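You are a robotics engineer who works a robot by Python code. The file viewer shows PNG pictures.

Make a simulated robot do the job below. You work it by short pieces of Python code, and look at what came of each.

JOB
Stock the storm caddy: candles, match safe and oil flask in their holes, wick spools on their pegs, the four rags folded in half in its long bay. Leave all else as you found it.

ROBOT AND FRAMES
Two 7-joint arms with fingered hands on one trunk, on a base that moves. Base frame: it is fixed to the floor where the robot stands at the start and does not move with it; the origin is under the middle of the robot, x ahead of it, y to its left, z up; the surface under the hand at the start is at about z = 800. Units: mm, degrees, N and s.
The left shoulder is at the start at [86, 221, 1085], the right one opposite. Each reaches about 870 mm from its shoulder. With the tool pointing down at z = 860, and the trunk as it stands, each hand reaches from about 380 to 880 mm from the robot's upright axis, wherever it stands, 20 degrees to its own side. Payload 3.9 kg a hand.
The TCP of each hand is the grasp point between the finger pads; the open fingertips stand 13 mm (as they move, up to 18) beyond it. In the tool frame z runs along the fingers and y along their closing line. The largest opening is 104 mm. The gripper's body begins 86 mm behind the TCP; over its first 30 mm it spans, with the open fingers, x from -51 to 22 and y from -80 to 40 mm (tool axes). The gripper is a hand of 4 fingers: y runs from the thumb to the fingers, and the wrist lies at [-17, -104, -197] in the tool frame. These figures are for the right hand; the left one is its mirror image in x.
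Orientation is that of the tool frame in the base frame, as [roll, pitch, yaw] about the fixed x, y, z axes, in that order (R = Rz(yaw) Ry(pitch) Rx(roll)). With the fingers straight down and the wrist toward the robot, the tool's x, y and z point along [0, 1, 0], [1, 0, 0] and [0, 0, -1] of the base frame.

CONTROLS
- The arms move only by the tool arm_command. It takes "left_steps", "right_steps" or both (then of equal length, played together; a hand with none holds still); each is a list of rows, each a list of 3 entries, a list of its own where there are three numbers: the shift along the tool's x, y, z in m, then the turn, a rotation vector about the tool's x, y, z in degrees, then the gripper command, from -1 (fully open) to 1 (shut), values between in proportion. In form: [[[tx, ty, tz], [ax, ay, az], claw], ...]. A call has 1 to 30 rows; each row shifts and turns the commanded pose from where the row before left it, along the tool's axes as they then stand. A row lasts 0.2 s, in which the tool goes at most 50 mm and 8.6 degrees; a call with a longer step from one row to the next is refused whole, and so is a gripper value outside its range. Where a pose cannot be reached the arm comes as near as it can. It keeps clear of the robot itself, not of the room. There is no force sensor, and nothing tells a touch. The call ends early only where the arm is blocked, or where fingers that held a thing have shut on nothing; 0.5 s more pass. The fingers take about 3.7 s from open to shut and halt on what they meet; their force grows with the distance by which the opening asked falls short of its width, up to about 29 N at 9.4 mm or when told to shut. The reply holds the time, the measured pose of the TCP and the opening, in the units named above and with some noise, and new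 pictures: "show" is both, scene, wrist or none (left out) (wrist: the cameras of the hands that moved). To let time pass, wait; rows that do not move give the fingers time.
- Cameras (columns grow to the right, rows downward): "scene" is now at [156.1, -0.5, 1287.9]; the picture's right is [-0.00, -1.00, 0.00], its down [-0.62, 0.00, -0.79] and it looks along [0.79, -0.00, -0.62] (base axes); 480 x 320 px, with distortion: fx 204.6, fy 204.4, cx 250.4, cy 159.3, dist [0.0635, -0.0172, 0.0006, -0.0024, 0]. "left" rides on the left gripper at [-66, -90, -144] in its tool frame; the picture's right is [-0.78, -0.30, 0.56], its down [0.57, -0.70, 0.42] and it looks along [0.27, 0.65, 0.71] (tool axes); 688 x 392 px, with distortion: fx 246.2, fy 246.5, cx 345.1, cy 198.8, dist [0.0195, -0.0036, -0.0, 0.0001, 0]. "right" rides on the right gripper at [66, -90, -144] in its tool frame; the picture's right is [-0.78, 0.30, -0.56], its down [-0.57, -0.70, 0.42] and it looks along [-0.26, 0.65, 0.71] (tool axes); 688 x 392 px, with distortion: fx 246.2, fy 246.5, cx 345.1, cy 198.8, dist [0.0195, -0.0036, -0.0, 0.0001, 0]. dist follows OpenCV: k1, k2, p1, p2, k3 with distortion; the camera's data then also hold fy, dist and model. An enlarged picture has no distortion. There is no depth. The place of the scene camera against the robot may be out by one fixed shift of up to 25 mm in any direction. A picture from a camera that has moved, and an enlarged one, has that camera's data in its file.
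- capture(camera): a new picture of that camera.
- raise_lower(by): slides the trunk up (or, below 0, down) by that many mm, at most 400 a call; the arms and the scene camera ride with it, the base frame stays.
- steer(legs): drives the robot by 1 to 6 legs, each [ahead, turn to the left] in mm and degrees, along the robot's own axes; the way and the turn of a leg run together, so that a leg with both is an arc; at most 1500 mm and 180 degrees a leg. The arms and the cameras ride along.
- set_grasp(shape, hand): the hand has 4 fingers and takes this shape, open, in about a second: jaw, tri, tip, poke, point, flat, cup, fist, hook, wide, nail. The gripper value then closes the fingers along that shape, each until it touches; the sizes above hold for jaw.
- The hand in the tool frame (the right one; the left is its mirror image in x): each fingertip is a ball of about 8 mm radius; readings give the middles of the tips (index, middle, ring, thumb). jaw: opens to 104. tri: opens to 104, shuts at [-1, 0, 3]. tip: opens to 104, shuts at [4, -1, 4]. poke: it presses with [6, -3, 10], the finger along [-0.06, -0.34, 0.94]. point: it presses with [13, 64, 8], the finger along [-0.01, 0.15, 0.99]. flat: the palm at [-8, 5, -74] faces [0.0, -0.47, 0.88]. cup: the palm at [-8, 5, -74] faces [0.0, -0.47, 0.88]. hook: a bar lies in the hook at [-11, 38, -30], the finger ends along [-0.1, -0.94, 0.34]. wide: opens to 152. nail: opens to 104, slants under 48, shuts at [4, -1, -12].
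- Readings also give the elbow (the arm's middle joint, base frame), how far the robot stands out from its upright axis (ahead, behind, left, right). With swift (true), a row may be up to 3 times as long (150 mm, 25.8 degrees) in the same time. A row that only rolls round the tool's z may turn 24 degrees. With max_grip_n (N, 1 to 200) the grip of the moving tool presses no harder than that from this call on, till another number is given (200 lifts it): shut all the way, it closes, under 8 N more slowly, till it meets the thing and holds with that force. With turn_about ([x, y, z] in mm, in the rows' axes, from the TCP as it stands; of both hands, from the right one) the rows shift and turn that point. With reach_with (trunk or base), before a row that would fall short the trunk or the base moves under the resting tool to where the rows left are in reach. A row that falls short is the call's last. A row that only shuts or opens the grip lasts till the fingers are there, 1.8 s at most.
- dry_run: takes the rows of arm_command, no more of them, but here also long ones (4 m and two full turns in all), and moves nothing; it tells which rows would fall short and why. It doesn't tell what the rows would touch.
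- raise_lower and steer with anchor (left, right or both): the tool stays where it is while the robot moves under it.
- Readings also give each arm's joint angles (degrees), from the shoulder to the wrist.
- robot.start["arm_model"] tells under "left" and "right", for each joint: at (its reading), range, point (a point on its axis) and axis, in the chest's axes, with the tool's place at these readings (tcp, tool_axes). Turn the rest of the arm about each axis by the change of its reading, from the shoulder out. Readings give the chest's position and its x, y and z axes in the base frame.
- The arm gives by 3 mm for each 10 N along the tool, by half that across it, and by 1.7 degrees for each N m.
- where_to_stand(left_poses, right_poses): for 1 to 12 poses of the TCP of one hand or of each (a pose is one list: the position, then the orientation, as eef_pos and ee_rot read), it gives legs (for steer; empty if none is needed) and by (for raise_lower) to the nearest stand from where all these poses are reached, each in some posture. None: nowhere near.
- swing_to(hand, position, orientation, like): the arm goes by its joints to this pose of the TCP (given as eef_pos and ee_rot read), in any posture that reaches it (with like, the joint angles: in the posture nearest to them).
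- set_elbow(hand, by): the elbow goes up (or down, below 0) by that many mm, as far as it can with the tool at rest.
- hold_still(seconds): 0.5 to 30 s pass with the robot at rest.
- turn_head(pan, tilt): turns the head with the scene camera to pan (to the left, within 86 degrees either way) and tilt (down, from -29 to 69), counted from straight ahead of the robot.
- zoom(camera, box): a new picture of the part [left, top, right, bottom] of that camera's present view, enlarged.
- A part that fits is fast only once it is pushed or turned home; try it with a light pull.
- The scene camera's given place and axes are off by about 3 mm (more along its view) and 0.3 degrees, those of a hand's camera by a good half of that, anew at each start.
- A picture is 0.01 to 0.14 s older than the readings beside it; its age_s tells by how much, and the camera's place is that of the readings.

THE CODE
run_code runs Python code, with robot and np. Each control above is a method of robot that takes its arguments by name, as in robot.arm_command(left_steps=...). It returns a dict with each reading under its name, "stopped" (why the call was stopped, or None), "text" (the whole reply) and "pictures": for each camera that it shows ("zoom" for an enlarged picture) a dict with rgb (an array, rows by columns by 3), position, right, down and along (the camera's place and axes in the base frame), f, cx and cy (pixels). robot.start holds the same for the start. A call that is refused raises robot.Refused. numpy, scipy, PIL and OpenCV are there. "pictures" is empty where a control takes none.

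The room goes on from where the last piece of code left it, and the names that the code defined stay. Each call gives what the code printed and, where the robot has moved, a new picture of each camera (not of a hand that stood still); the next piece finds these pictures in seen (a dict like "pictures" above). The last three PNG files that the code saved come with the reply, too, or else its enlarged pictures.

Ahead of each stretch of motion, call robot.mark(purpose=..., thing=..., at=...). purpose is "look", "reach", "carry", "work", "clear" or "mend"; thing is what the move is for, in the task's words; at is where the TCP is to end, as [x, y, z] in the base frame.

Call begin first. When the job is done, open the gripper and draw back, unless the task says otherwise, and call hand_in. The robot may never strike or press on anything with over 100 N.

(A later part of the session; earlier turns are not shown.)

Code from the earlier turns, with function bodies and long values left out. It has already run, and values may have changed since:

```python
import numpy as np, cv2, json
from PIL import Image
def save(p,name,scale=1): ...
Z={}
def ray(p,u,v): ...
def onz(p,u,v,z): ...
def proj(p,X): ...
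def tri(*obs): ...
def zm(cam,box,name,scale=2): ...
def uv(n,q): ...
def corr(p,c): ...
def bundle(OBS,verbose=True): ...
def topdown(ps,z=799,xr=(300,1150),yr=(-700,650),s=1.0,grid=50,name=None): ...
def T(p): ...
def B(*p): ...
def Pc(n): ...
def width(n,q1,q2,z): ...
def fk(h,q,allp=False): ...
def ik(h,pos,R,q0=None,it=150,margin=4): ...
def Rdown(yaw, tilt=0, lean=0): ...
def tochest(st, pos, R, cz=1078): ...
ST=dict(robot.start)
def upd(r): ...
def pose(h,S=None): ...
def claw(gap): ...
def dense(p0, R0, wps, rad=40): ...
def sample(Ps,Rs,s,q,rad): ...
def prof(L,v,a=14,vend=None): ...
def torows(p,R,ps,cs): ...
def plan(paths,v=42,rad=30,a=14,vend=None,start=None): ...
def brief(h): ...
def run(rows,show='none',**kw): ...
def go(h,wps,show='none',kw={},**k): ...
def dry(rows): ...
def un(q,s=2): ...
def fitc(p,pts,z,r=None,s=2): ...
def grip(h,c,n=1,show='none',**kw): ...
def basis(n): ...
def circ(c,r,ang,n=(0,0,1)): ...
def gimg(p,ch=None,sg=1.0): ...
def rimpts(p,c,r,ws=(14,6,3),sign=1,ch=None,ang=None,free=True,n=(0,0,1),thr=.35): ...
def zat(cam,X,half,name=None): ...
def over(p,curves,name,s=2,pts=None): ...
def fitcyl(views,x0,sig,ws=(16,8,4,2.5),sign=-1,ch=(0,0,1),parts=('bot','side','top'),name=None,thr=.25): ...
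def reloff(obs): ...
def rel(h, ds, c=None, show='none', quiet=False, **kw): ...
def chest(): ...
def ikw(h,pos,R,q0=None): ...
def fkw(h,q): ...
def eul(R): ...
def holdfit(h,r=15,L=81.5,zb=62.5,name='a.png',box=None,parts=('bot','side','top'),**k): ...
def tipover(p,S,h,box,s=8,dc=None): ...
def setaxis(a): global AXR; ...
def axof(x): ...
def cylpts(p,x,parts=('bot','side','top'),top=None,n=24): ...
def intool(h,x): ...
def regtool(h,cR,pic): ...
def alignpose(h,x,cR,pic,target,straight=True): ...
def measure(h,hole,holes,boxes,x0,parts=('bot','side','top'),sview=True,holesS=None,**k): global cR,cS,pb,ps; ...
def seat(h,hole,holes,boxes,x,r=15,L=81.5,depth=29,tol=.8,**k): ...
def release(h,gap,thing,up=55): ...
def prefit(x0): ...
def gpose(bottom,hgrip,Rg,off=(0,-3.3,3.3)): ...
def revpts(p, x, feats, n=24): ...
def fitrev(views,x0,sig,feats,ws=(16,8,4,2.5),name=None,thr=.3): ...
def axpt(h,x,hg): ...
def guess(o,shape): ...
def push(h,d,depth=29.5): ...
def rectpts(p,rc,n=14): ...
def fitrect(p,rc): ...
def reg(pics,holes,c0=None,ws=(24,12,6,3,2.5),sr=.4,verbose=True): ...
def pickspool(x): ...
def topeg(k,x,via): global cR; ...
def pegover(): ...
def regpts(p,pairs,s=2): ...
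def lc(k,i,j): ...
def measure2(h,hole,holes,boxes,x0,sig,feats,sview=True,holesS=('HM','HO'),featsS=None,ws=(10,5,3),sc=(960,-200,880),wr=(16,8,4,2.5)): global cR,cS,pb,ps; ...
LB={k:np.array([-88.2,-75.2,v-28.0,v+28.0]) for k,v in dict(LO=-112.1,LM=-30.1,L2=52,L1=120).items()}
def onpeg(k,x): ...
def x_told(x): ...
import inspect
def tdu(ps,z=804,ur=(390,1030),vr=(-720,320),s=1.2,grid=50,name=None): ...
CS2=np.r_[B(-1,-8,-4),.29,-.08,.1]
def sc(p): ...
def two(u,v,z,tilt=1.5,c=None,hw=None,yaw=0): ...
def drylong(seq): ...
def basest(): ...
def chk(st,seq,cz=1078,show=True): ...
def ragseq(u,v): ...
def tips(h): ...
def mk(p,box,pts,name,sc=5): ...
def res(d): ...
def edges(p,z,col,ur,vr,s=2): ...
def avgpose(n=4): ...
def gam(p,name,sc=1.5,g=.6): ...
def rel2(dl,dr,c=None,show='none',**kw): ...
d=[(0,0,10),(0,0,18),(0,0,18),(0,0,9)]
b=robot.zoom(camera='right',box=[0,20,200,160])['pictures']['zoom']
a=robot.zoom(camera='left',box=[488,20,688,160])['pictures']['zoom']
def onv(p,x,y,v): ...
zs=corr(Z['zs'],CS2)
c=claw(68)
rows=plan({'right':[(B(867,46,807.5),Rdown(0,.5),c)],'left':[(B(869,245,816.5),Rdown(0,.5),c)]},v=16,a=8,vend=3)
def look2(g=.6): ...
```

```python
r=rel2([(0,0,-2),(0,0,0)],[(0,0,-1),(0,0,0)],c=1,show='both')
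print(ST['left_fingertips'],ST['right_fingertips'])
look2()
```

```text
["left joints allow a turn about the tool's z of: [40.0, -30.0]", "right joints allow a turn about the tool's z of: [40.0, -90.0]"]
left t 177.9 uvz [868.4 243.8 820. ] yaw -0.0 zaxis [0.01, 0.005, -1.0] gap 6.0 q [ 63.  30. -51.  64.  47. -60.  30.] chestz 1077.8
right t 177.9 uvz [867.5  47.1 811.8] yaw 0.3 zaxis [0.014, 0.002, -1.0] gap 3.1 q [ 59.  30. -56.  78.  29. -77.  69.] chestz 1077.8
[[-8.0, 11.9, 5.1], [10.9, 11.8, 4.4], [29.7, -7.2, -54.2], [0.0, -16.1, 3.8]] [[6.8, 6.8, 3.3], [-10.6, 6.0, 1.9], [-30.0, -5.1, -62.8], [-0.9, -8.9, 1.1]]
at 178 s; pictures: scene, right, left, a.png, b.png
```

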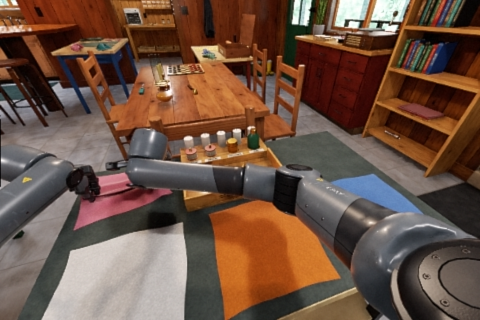

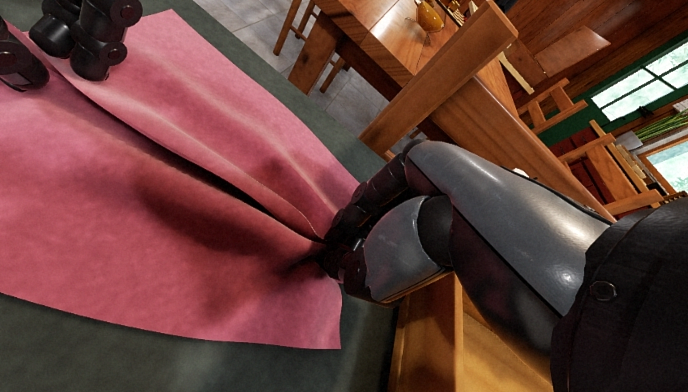

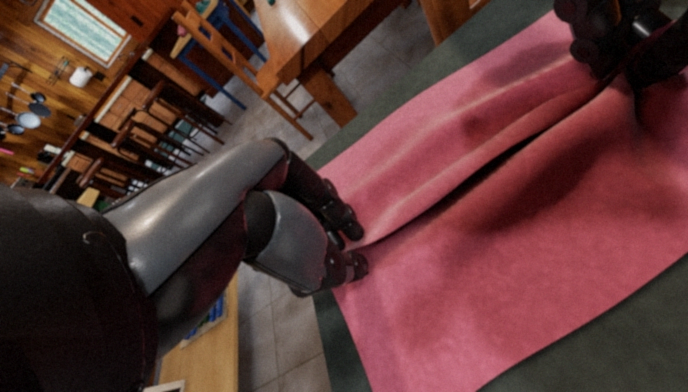

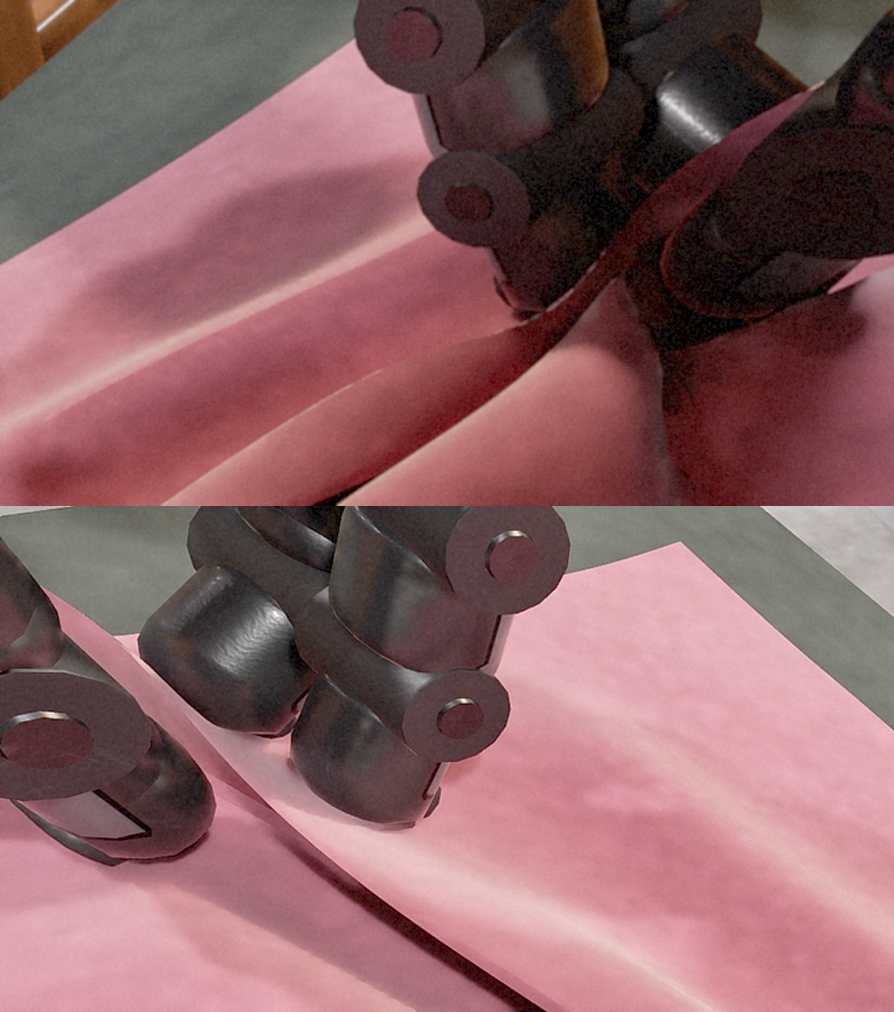

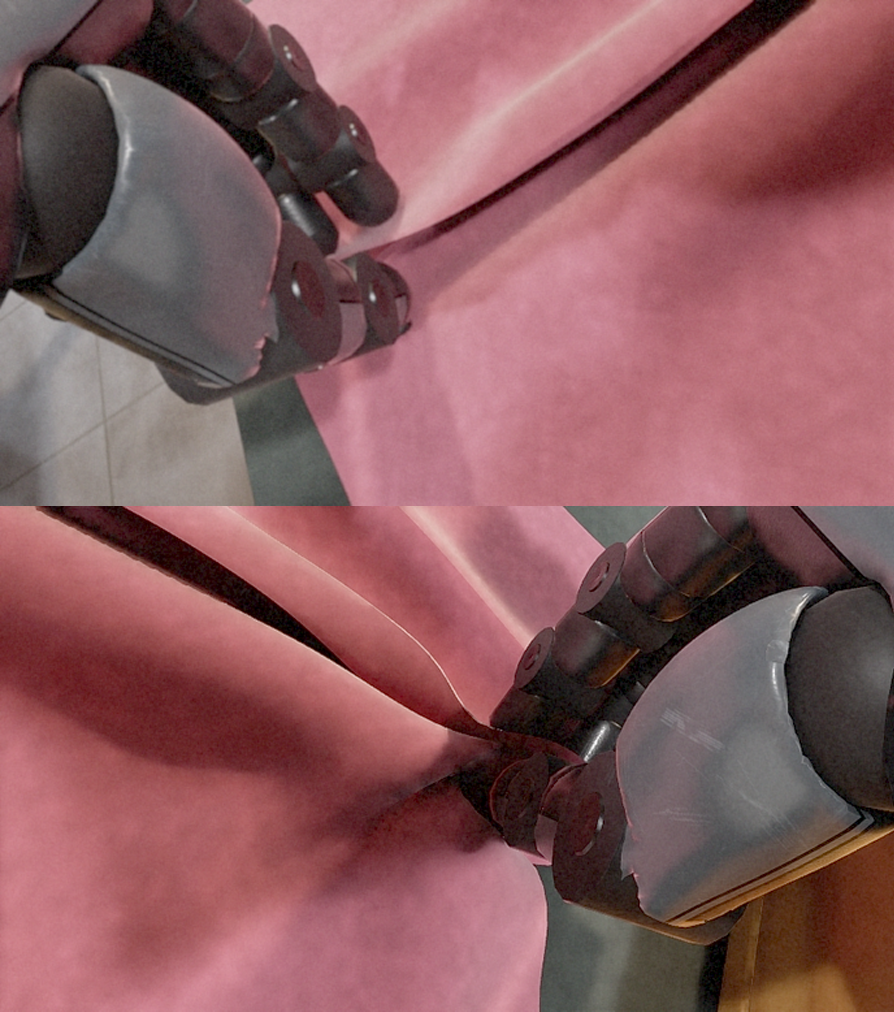

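```python
robot.mark(purpose='carry',thing='rag (pink)',at=(pose('right')[0]+[0,0,60]).round().tolist())
d=[(0,0,0),(0,0,0),(0,0,1),(0,0,3),(0,0,6),(0,0,10),(0,0,14),(0,0,16),(0,0,12)]
r=rel2(d,d,c=1,show='both')
print(ST['left_fingertips'],ST['right_fingertips'])
look2()
z=zat('scene',B(850,150,835),75,'zs')
```

```text
["left joints allow a turn about the tool's z of: [40.0, -30.0]", "right joints allow a turn about the tool's z of: [40.0, -100.0]"]
left t 180.3 uvz [868.5 244.2 878.5] yaw -0.0 zaxis [0.01, 0.003, -1.0] gap 0.0 q [ 66.  32. -48.  68.  49. -66.  29.] chestz 1077.6
right t 180.3 uvz [867.3  47.6 870.1] yaw 0.2 zaxis [0.009, 0.002, -1.0] gap 0.0 q [ 63.  31. -52.  81.  33. -83.  67.] chestz 1077.6
[[-7.1, 4.4, 5.3], [10.8, 4.0, 4.1], [30.4, -4.7, -64.3], [1.2, -8.1, 2.7]] [[6.3, 5.9, 4.5], [-11.2, 2.7, 2.6], [-29.1, -4.6, -64.1], [1.0, -10.6, 1.9]]
at 181 s; pictures: scene, right, left, a.png, b.png, zs.png
```

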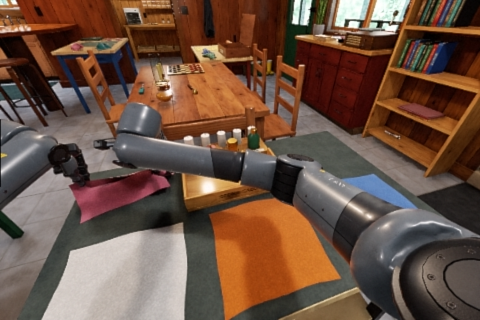

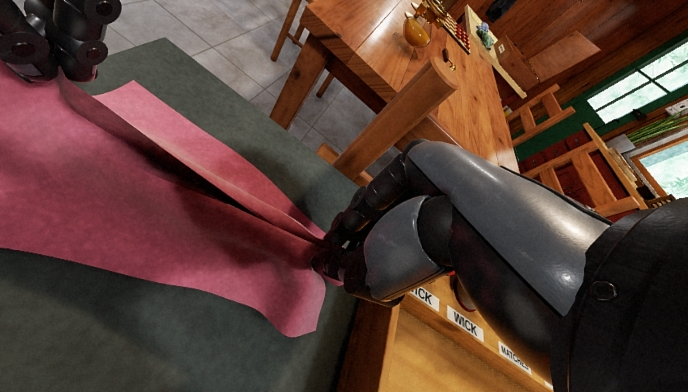

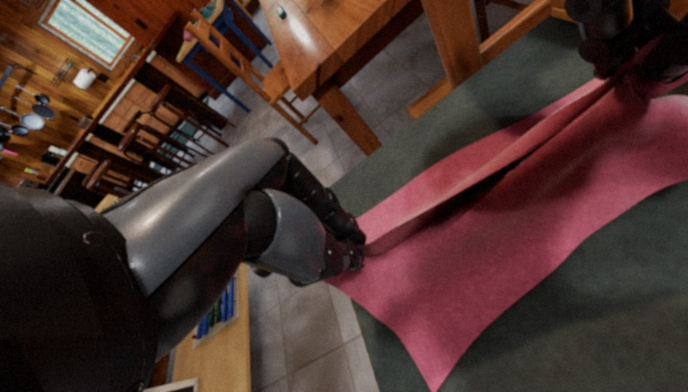

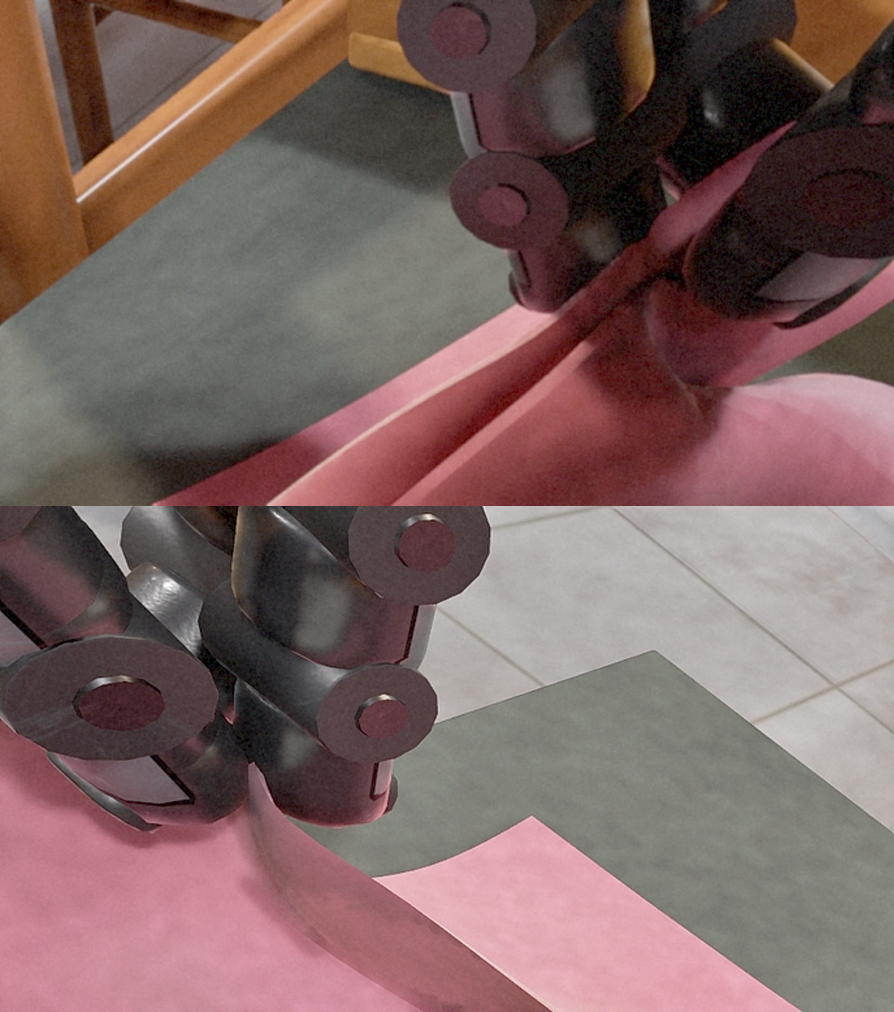

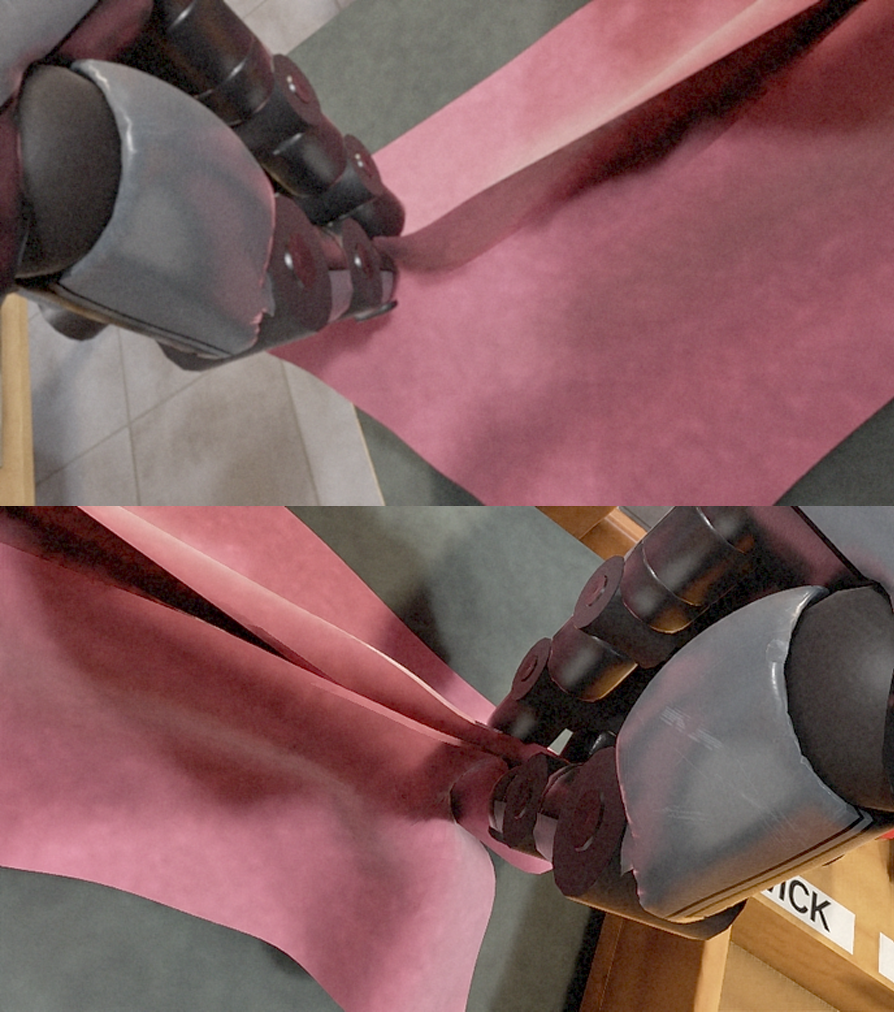

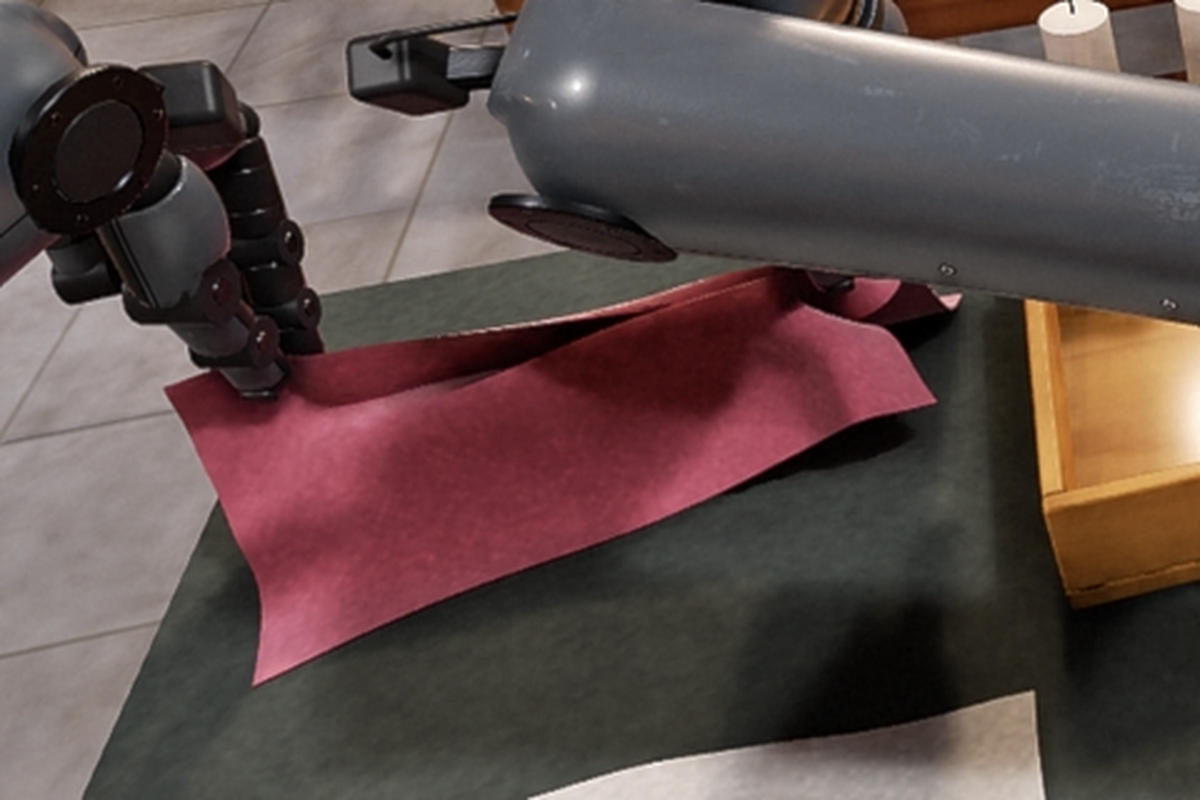

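```python
robot.mark(purpose='carry',thing='rag (pink)',at=B(850,47,990).round().tolist())
rows=plan({'right':[(B(850,47,990),Rdown(0,.5))],'left':[(B(851,245,998),Rdown(0,.5))]},v=30,a=10)
r=run(rows,show='both')
print(ST['left_fingertips'],ST['right_fingertips'])
z=zat('scene',B(850,150,925),80,'zs')
save(r['pictures']['left'],'l.png',1.6);save(r['pictures']['right'],'r.png',1.6)
```

```text
["left joints allow a turn about the tool's z of: [50.0, -20.0]", "right joints allow a turn about the tool's z of: [40.0, -100.0]"]
right t 182.4 uvz [849.2  47.2 990.6] yaw 0.1 zaxis [0.009, 0.005, -1.0] gap 0.0 q [ 72.  33. -46.  85.  40. -96.  64.] chestz 1076.8
left t 182.4 uvz [850.7 244.5 998.4] yaw -0.0 zaxis [0.01, 0.003, -1.0] gap 0.0 q [ 74.  36. -43.  72.  55. -78.  29.] chestz 1076.8
[[-7.1, 4.4, 5.3], [10.8, 4.0, 4.1], [30.4, -4.7, -64.3], [1.2, -8.1, 2.7]] [[6.3, 5.9, 4.5], [-11.2, 2.7, 2.6], [-29.1, -4.6, -64.1], [1.0, -10.6, 1.9]]
at 183 s; pictures: scene, right, left, zs.png, l.png, r.png
```

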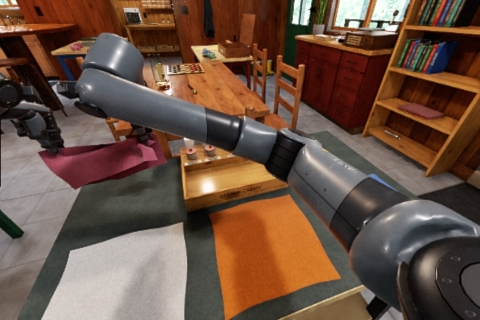

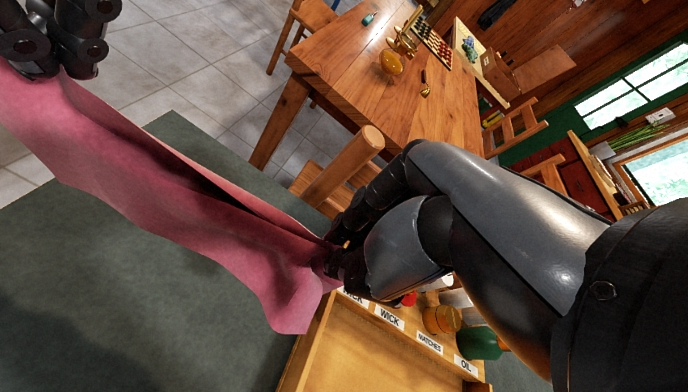

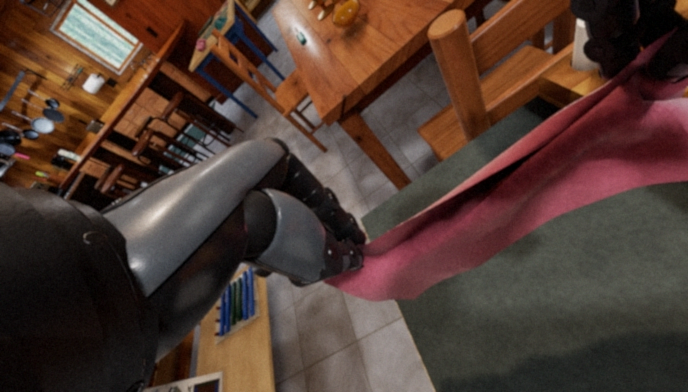

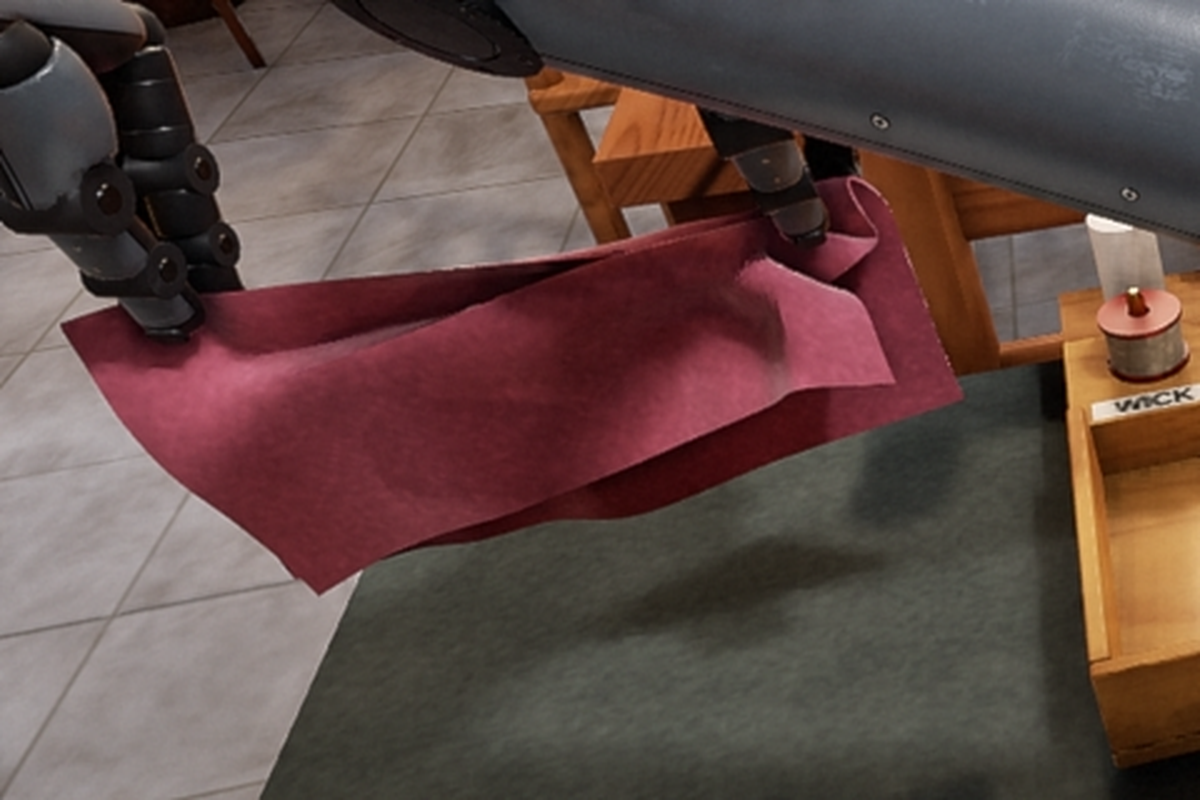

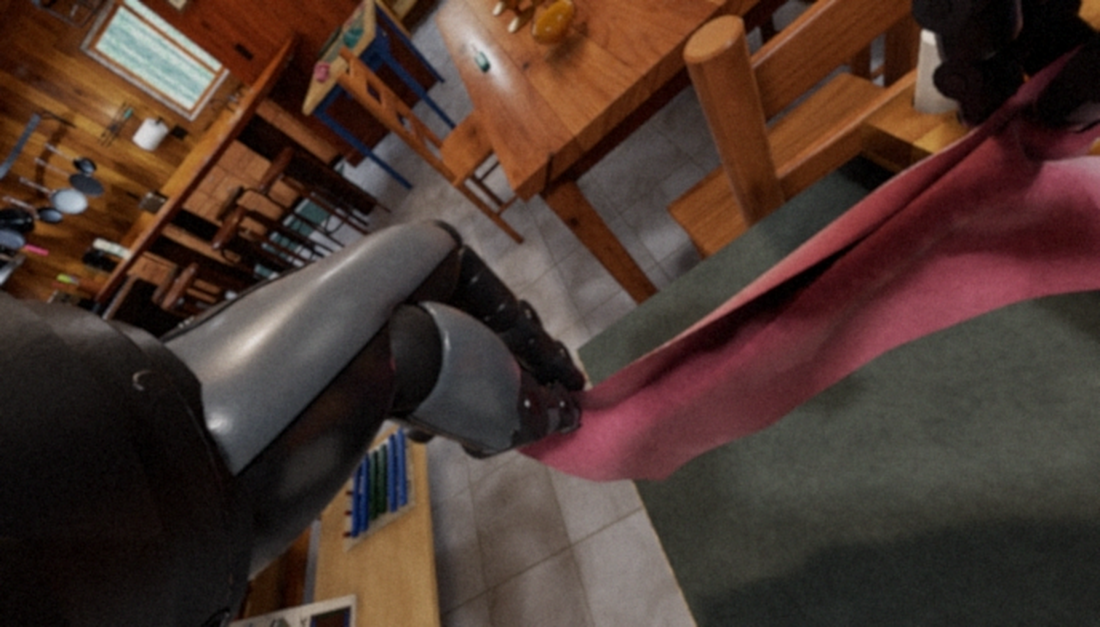

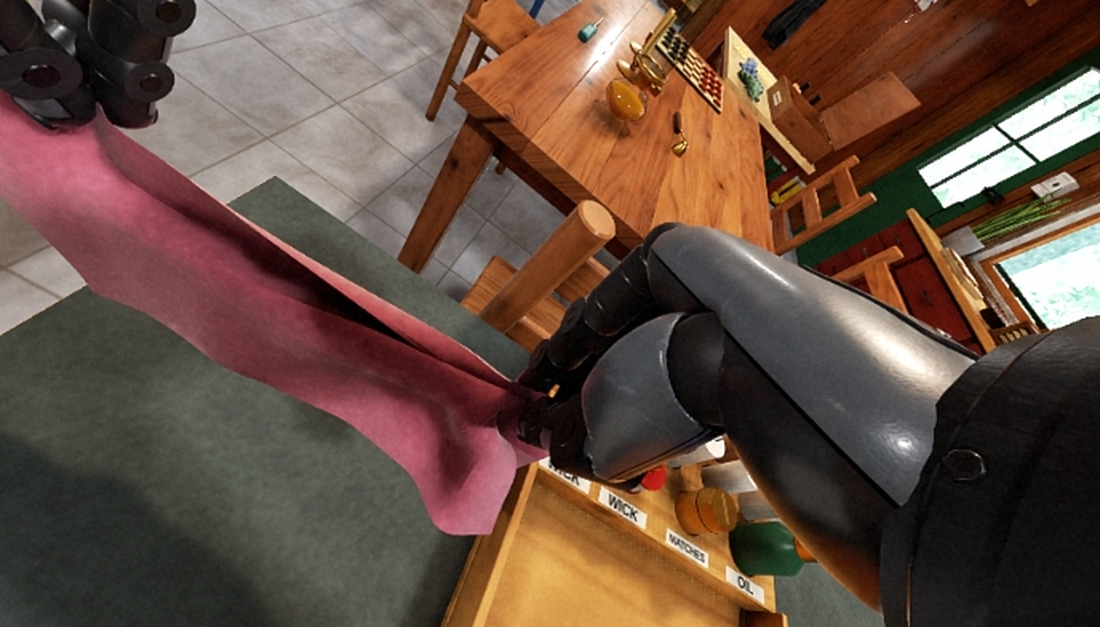

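```python
zs=corr(Z['zs'],CS2);PRh=r['pictures']['right'];PLh=r['pictures']['left']
def tri2(obs):
    A=np.zeros((3,3));b=np.zeros(3)
    for p,x,y in obs:
        o,d=ray(p,x,y);M=np.eye(3)-np.outer(d,d);A+=M;b+=M@o
    X=np.linalg.solve(A,b);return T(X).round(1),[round(float(np.linalg.norm(np.cross(X-ray(p,x,y)[0],ray(p,x,y)[1]))),1) for p,x,y in obs]
print('near right corner',tri2([(zs,893/2.5,384/2.5),(PRh,490/1.6,533/1.6)]))
print('near left corner',tri2([(zs,320/2.5,595/2.5),(PRh,90/1.6,290/1.6)]))
def onu(p,x,y,u):
    o,d=ray(p,x,y);o=T(o);d=T(d);return o+d*(u-o[0])/d[0]
for nm,x,y in[('far right',962,399),('apex r',852,180),('apex l',62,324),('left corner',320,595),('thumb r',805,243),('thumb l',165,340),('mid far edge',610,520),('mid near edge',560,495)]:
    print(nm,onu(zs,x/2.5,y/2.5,842).round(),onu(zs,x/2.5,y/2.5,860).round())
z=zat('scene',B(850,50,950),32,'zs2')
```

```text
near right corner (array([801.7,  27.8, 937.3]), [1.8, 1.8])
near left corner (array([832.4, 248.2, 868.8]), [0.1, 0.1])
far right [842.  14. 897.] [860.  17. 885.]
apex r [842.  28. 999.] [860.  32. 991.]
apex l [842. 272. 990.] [860. 284. 981.]
left corner [842. 254. 862.] [860. 264. 848.]
thumb r [842.  50. 977.] [860.  54. 968.]
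thumb l [842. 249. 978.] [860. 260. 969.]
mid far edge [842. 152. 871.] [860. 159. 858.]
mid near edge [842. 163. 887.] [860. 171. 874.]
at 184 s; pictures: zs2.png
```

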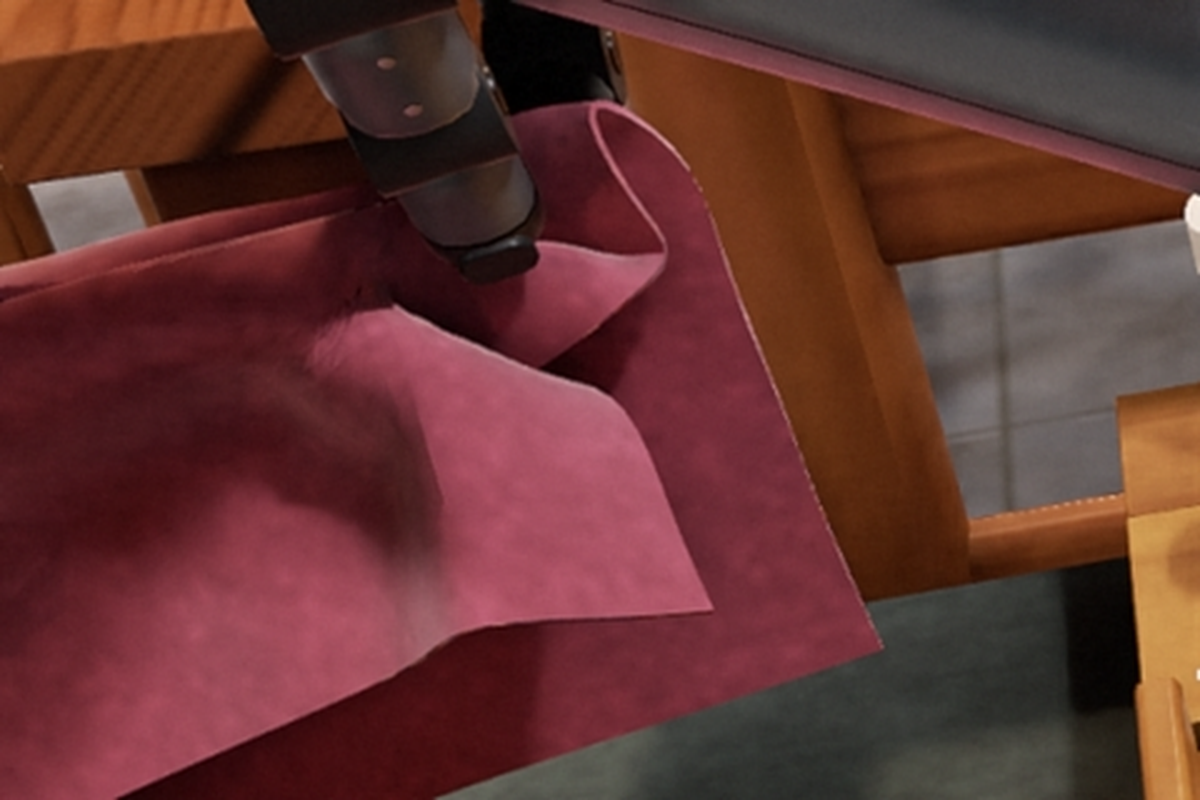

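```python
robot.mark(purpose='carry',thing='rag (pink)',at=B(736,-276,952).round().tolist())
DL=np.array([1.,195.5,6.])
def both(wps,c=None,dl=None,**k):
    dl=DL if dl is None else dl
    return plan({'right':[(B(*w[:3]),Rdown(0,w[3]),c) for w in wps],'left':[(B(*(np.array(w[:3])+dl)),Rdown(0,w[3]),c) for w in wps]},**k)
rows=both([(820,-10,1008,1),(745,-255,1008,1),(736,-276,985,1),(734,-276,952,1)],v=34,a=9,vend=6)
dry(rows)
r=run(rows,show='both')
save(r['pictures']['left'],'l.png',1.6);save(r['pictures']['right'],'r.png',1.6)
z=zat('scene',B(780,-178,880),85,'zs')
```

```text
16 rows: every row is in reach
left fingertips at the last pose, as now bent (base frame): [[735.0, 121.0, 954.0], [729.0, 138.0, 955.0], [715.0, 154.0, 1024.0], [721.0, 125.0, 956.0]]
right fingertips at the last pose, as now bent (base frame): [[786.0, -56.0, 948.0], [788.0, -74.0, 950.0], [784.0, -94.0, 1017.0], [773.0, -67.0, 951.0]]
["left joints allow a turn about the tool's z of: [110.0, -40.0]", "right joints allow a turn about the tool's z of: [30.0, -220.0]"]
right t 187.4 uvz [ 734.2 -277.   952.7] yaw 0.0 zaxis [0.019, -0.003, -1.0] gap 0.0 q [  8.  67.   8. 131.  51. -92.  47.] chestz 1077.3
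left t 187.4 uvz [735.8 -80.1 960. ] yaw 0.2 zaxis [0.019, -0.007, -1.0] gap 0.0 q [ 78.  13. -58.  91.  41. -92.  69.] chestz 1077.3
at 187 s; pictures: scene, right, left, l.png, r.png, zs.png
```

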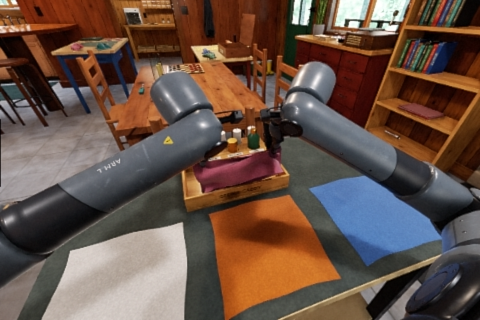

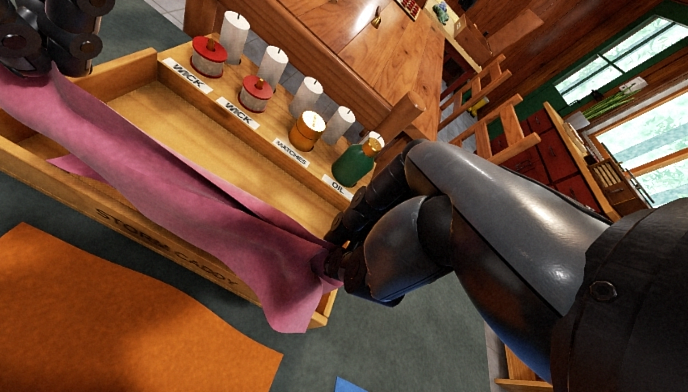

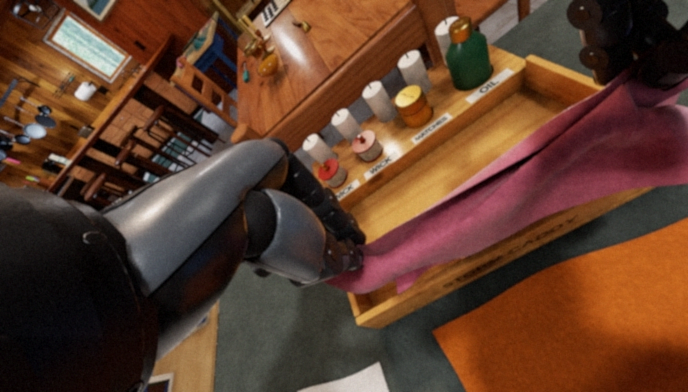

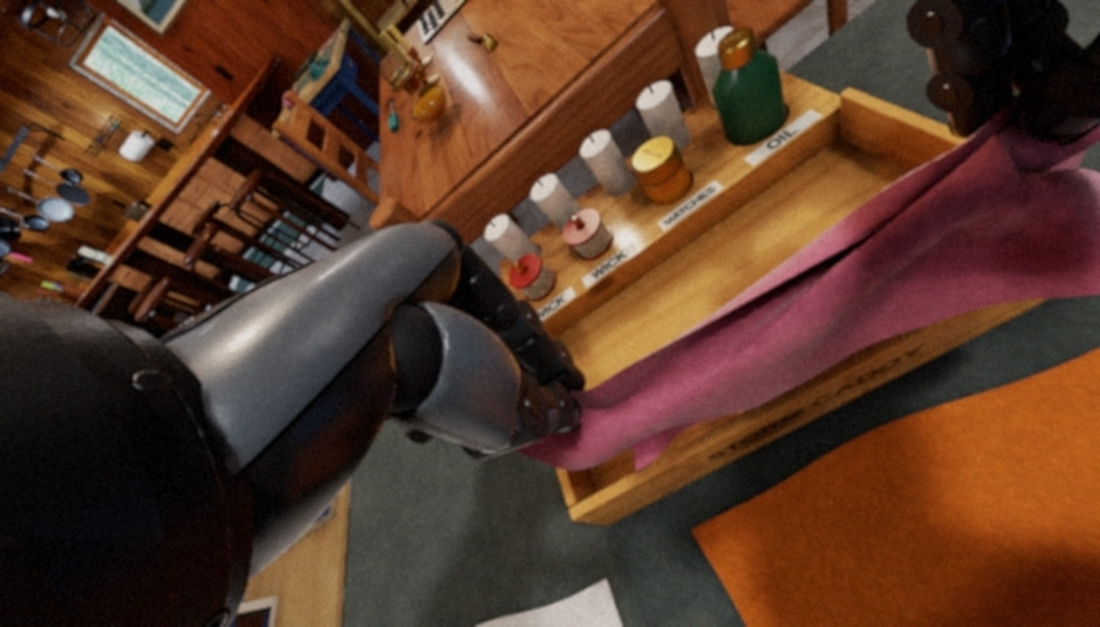

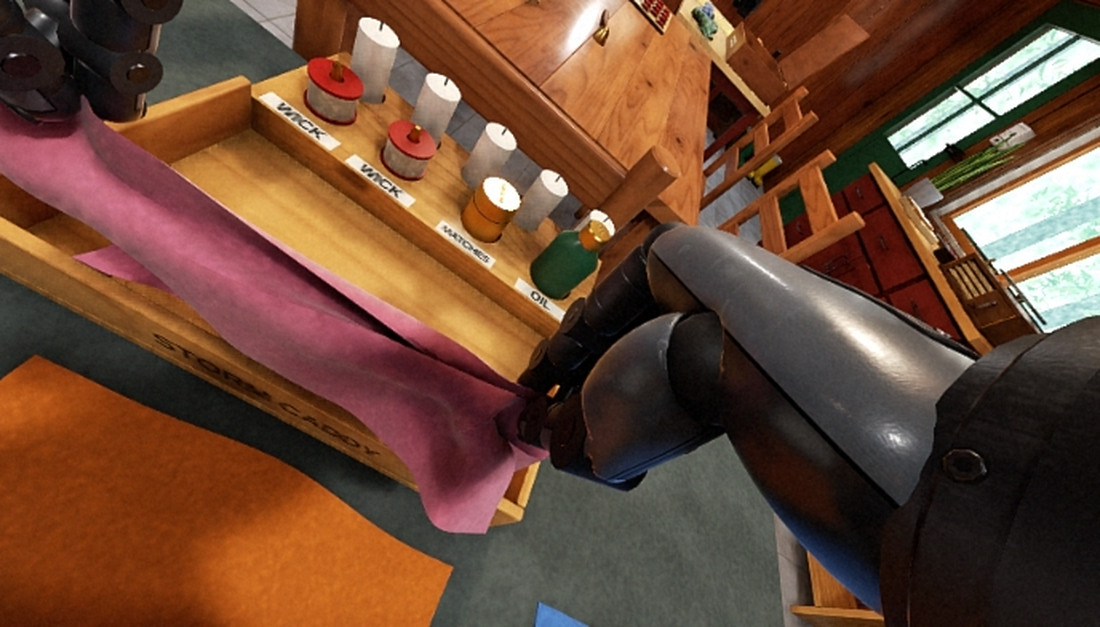

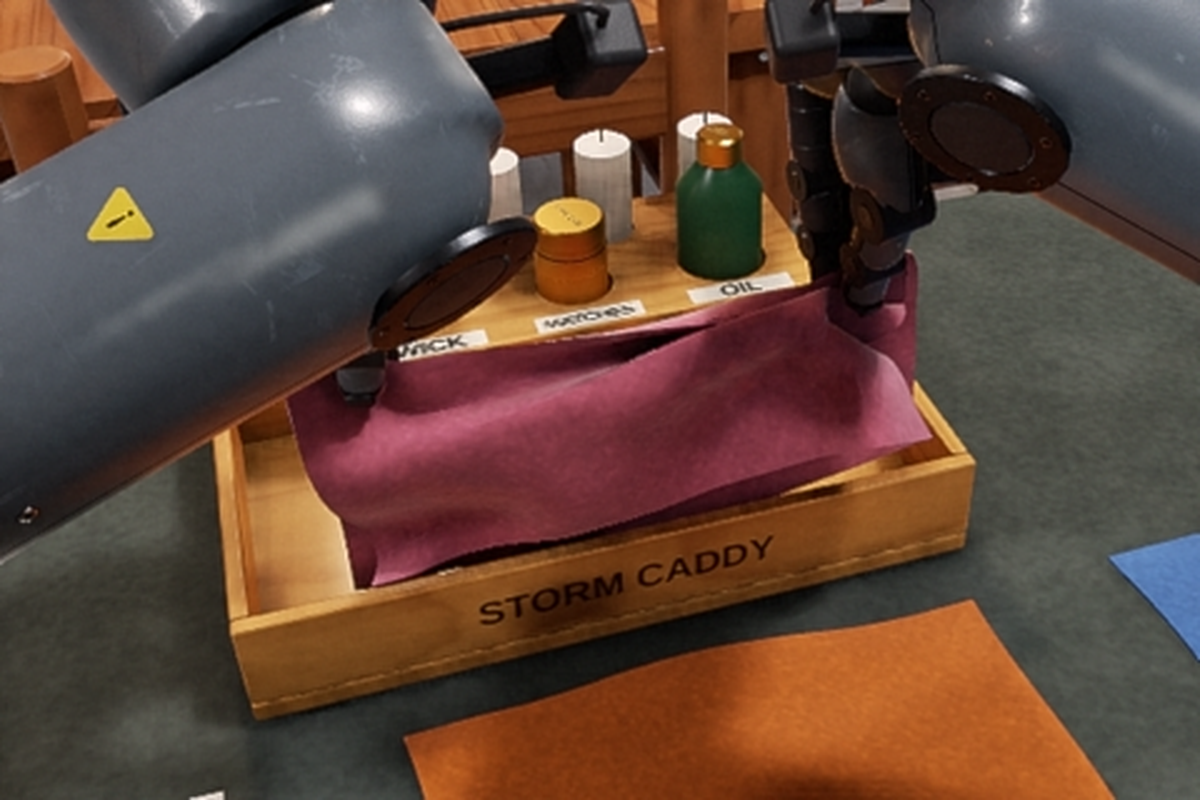

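```python
PLb=r['pictures']['left'];PRb=r['pictures']['right']
tdu([PLb],z=845,ur=(680,1020),vr=(-360,0),s=2,grid=20,name='td_l.png');tdu([PRb],z=845,ur=(680,1020),vr=(-360,0),s=2,grid=20,name='td_r.png')
Image.fromarray(np.hstack([np.array(Image.open('td_l.png')),np.array(Image.open('td_r.png'))])).save('td.png')
import os
os.remove('td_l.png');os.remove('td_r.png')
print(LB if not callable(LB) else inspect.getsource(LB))
# finger joints of the left hand seen from the right camera
pL,RL=pose('left')
for x,y in[(138,72),(160,10),(125,118)]:
    X=onv(PRb,x/1.6,y/1.6,T(pL)[1]-16-3);print(X.round(),(X-T(pL)).round())
```

```text
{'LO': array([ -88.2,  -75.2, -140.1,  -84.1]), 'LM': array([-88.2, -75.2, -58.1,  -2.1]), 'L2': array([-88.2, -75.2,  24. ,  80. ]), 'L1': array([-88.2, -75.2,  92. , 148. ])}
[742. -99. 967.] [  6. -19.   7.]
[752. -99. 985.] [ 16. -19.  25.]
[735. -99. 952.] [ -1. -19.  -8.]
at 187 s; pictures: td.png
```

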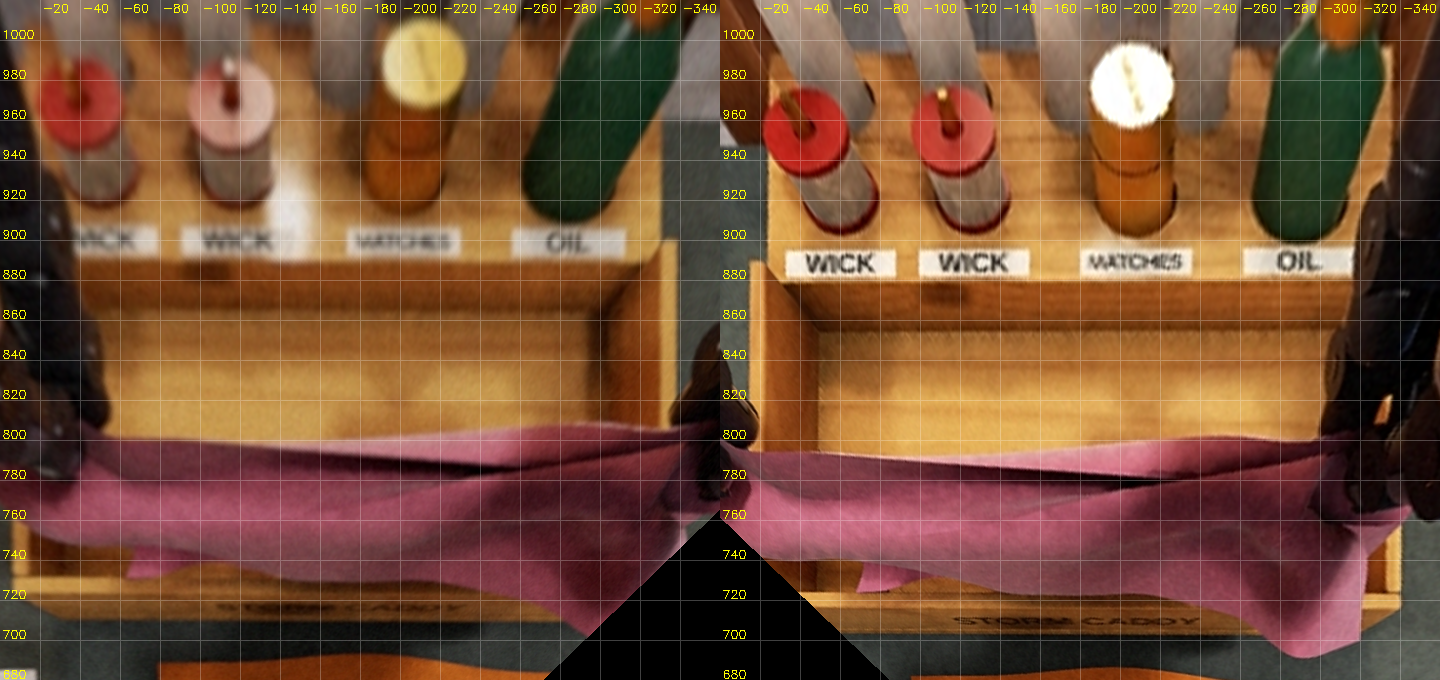

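```python
robot.mark(purpose='carry',thing='rag (pink)',at=B(848,-274,842).round().tolist())
DL=np.array([3.,196.,7.])
rows=both([(778,-275,925,2),(818,-274,890,5),(848,-274,843,7)],v=20,a=8,vend=5)
dry(rows)
r=run(rows,show='both')
save(r['pictures']['left'],'l.png',1.6);save(r['pictures']['right'],'r.png',1.6)
z=zat('scene',B(800,-178,850),85,'zs')
```

```text
11 rows: every row is in reach
left fingertips at the last pose, as now bent (base frame): [[846.0, 155.0, 844.0], [840.0, 172.0, 845.0], [819.0, 185.0, 913.0], [832.0, 159.0, 845.0]]
right fingertips at the last pose, as now bent (base frame): [[895.0, -21.0, 839.0], [897.0, -40.0, 841.0], [887.0, -62.0, 906.0], [882.0, -33.0, 840.0]]
["left joints allow a turn about the tool's z of: [60.0, -30.0]", "right joints allow a turn about the tool's z of: [30.0, -200.0]"]
right t 190.1 uvz [ 848.5 -274.3  843.2] yaw -0.0 zaxis [0.122, -0.0, -0.993] gap 0.0 q [ 16.  60. -15. 108.  34. -68.  45.] chestz 1078.1
left t 190.1 uvz [850.7 -77.5 849. ] yaw -0.2 zaxis [0.117, 0.003, -0.993] gap 0.0 q [ 77.   2. -68.  58.  33. -65.  64.] chestz 1078.1
at 190 s; pictures: scene, right, left, l.png, r.png, zs.png
```

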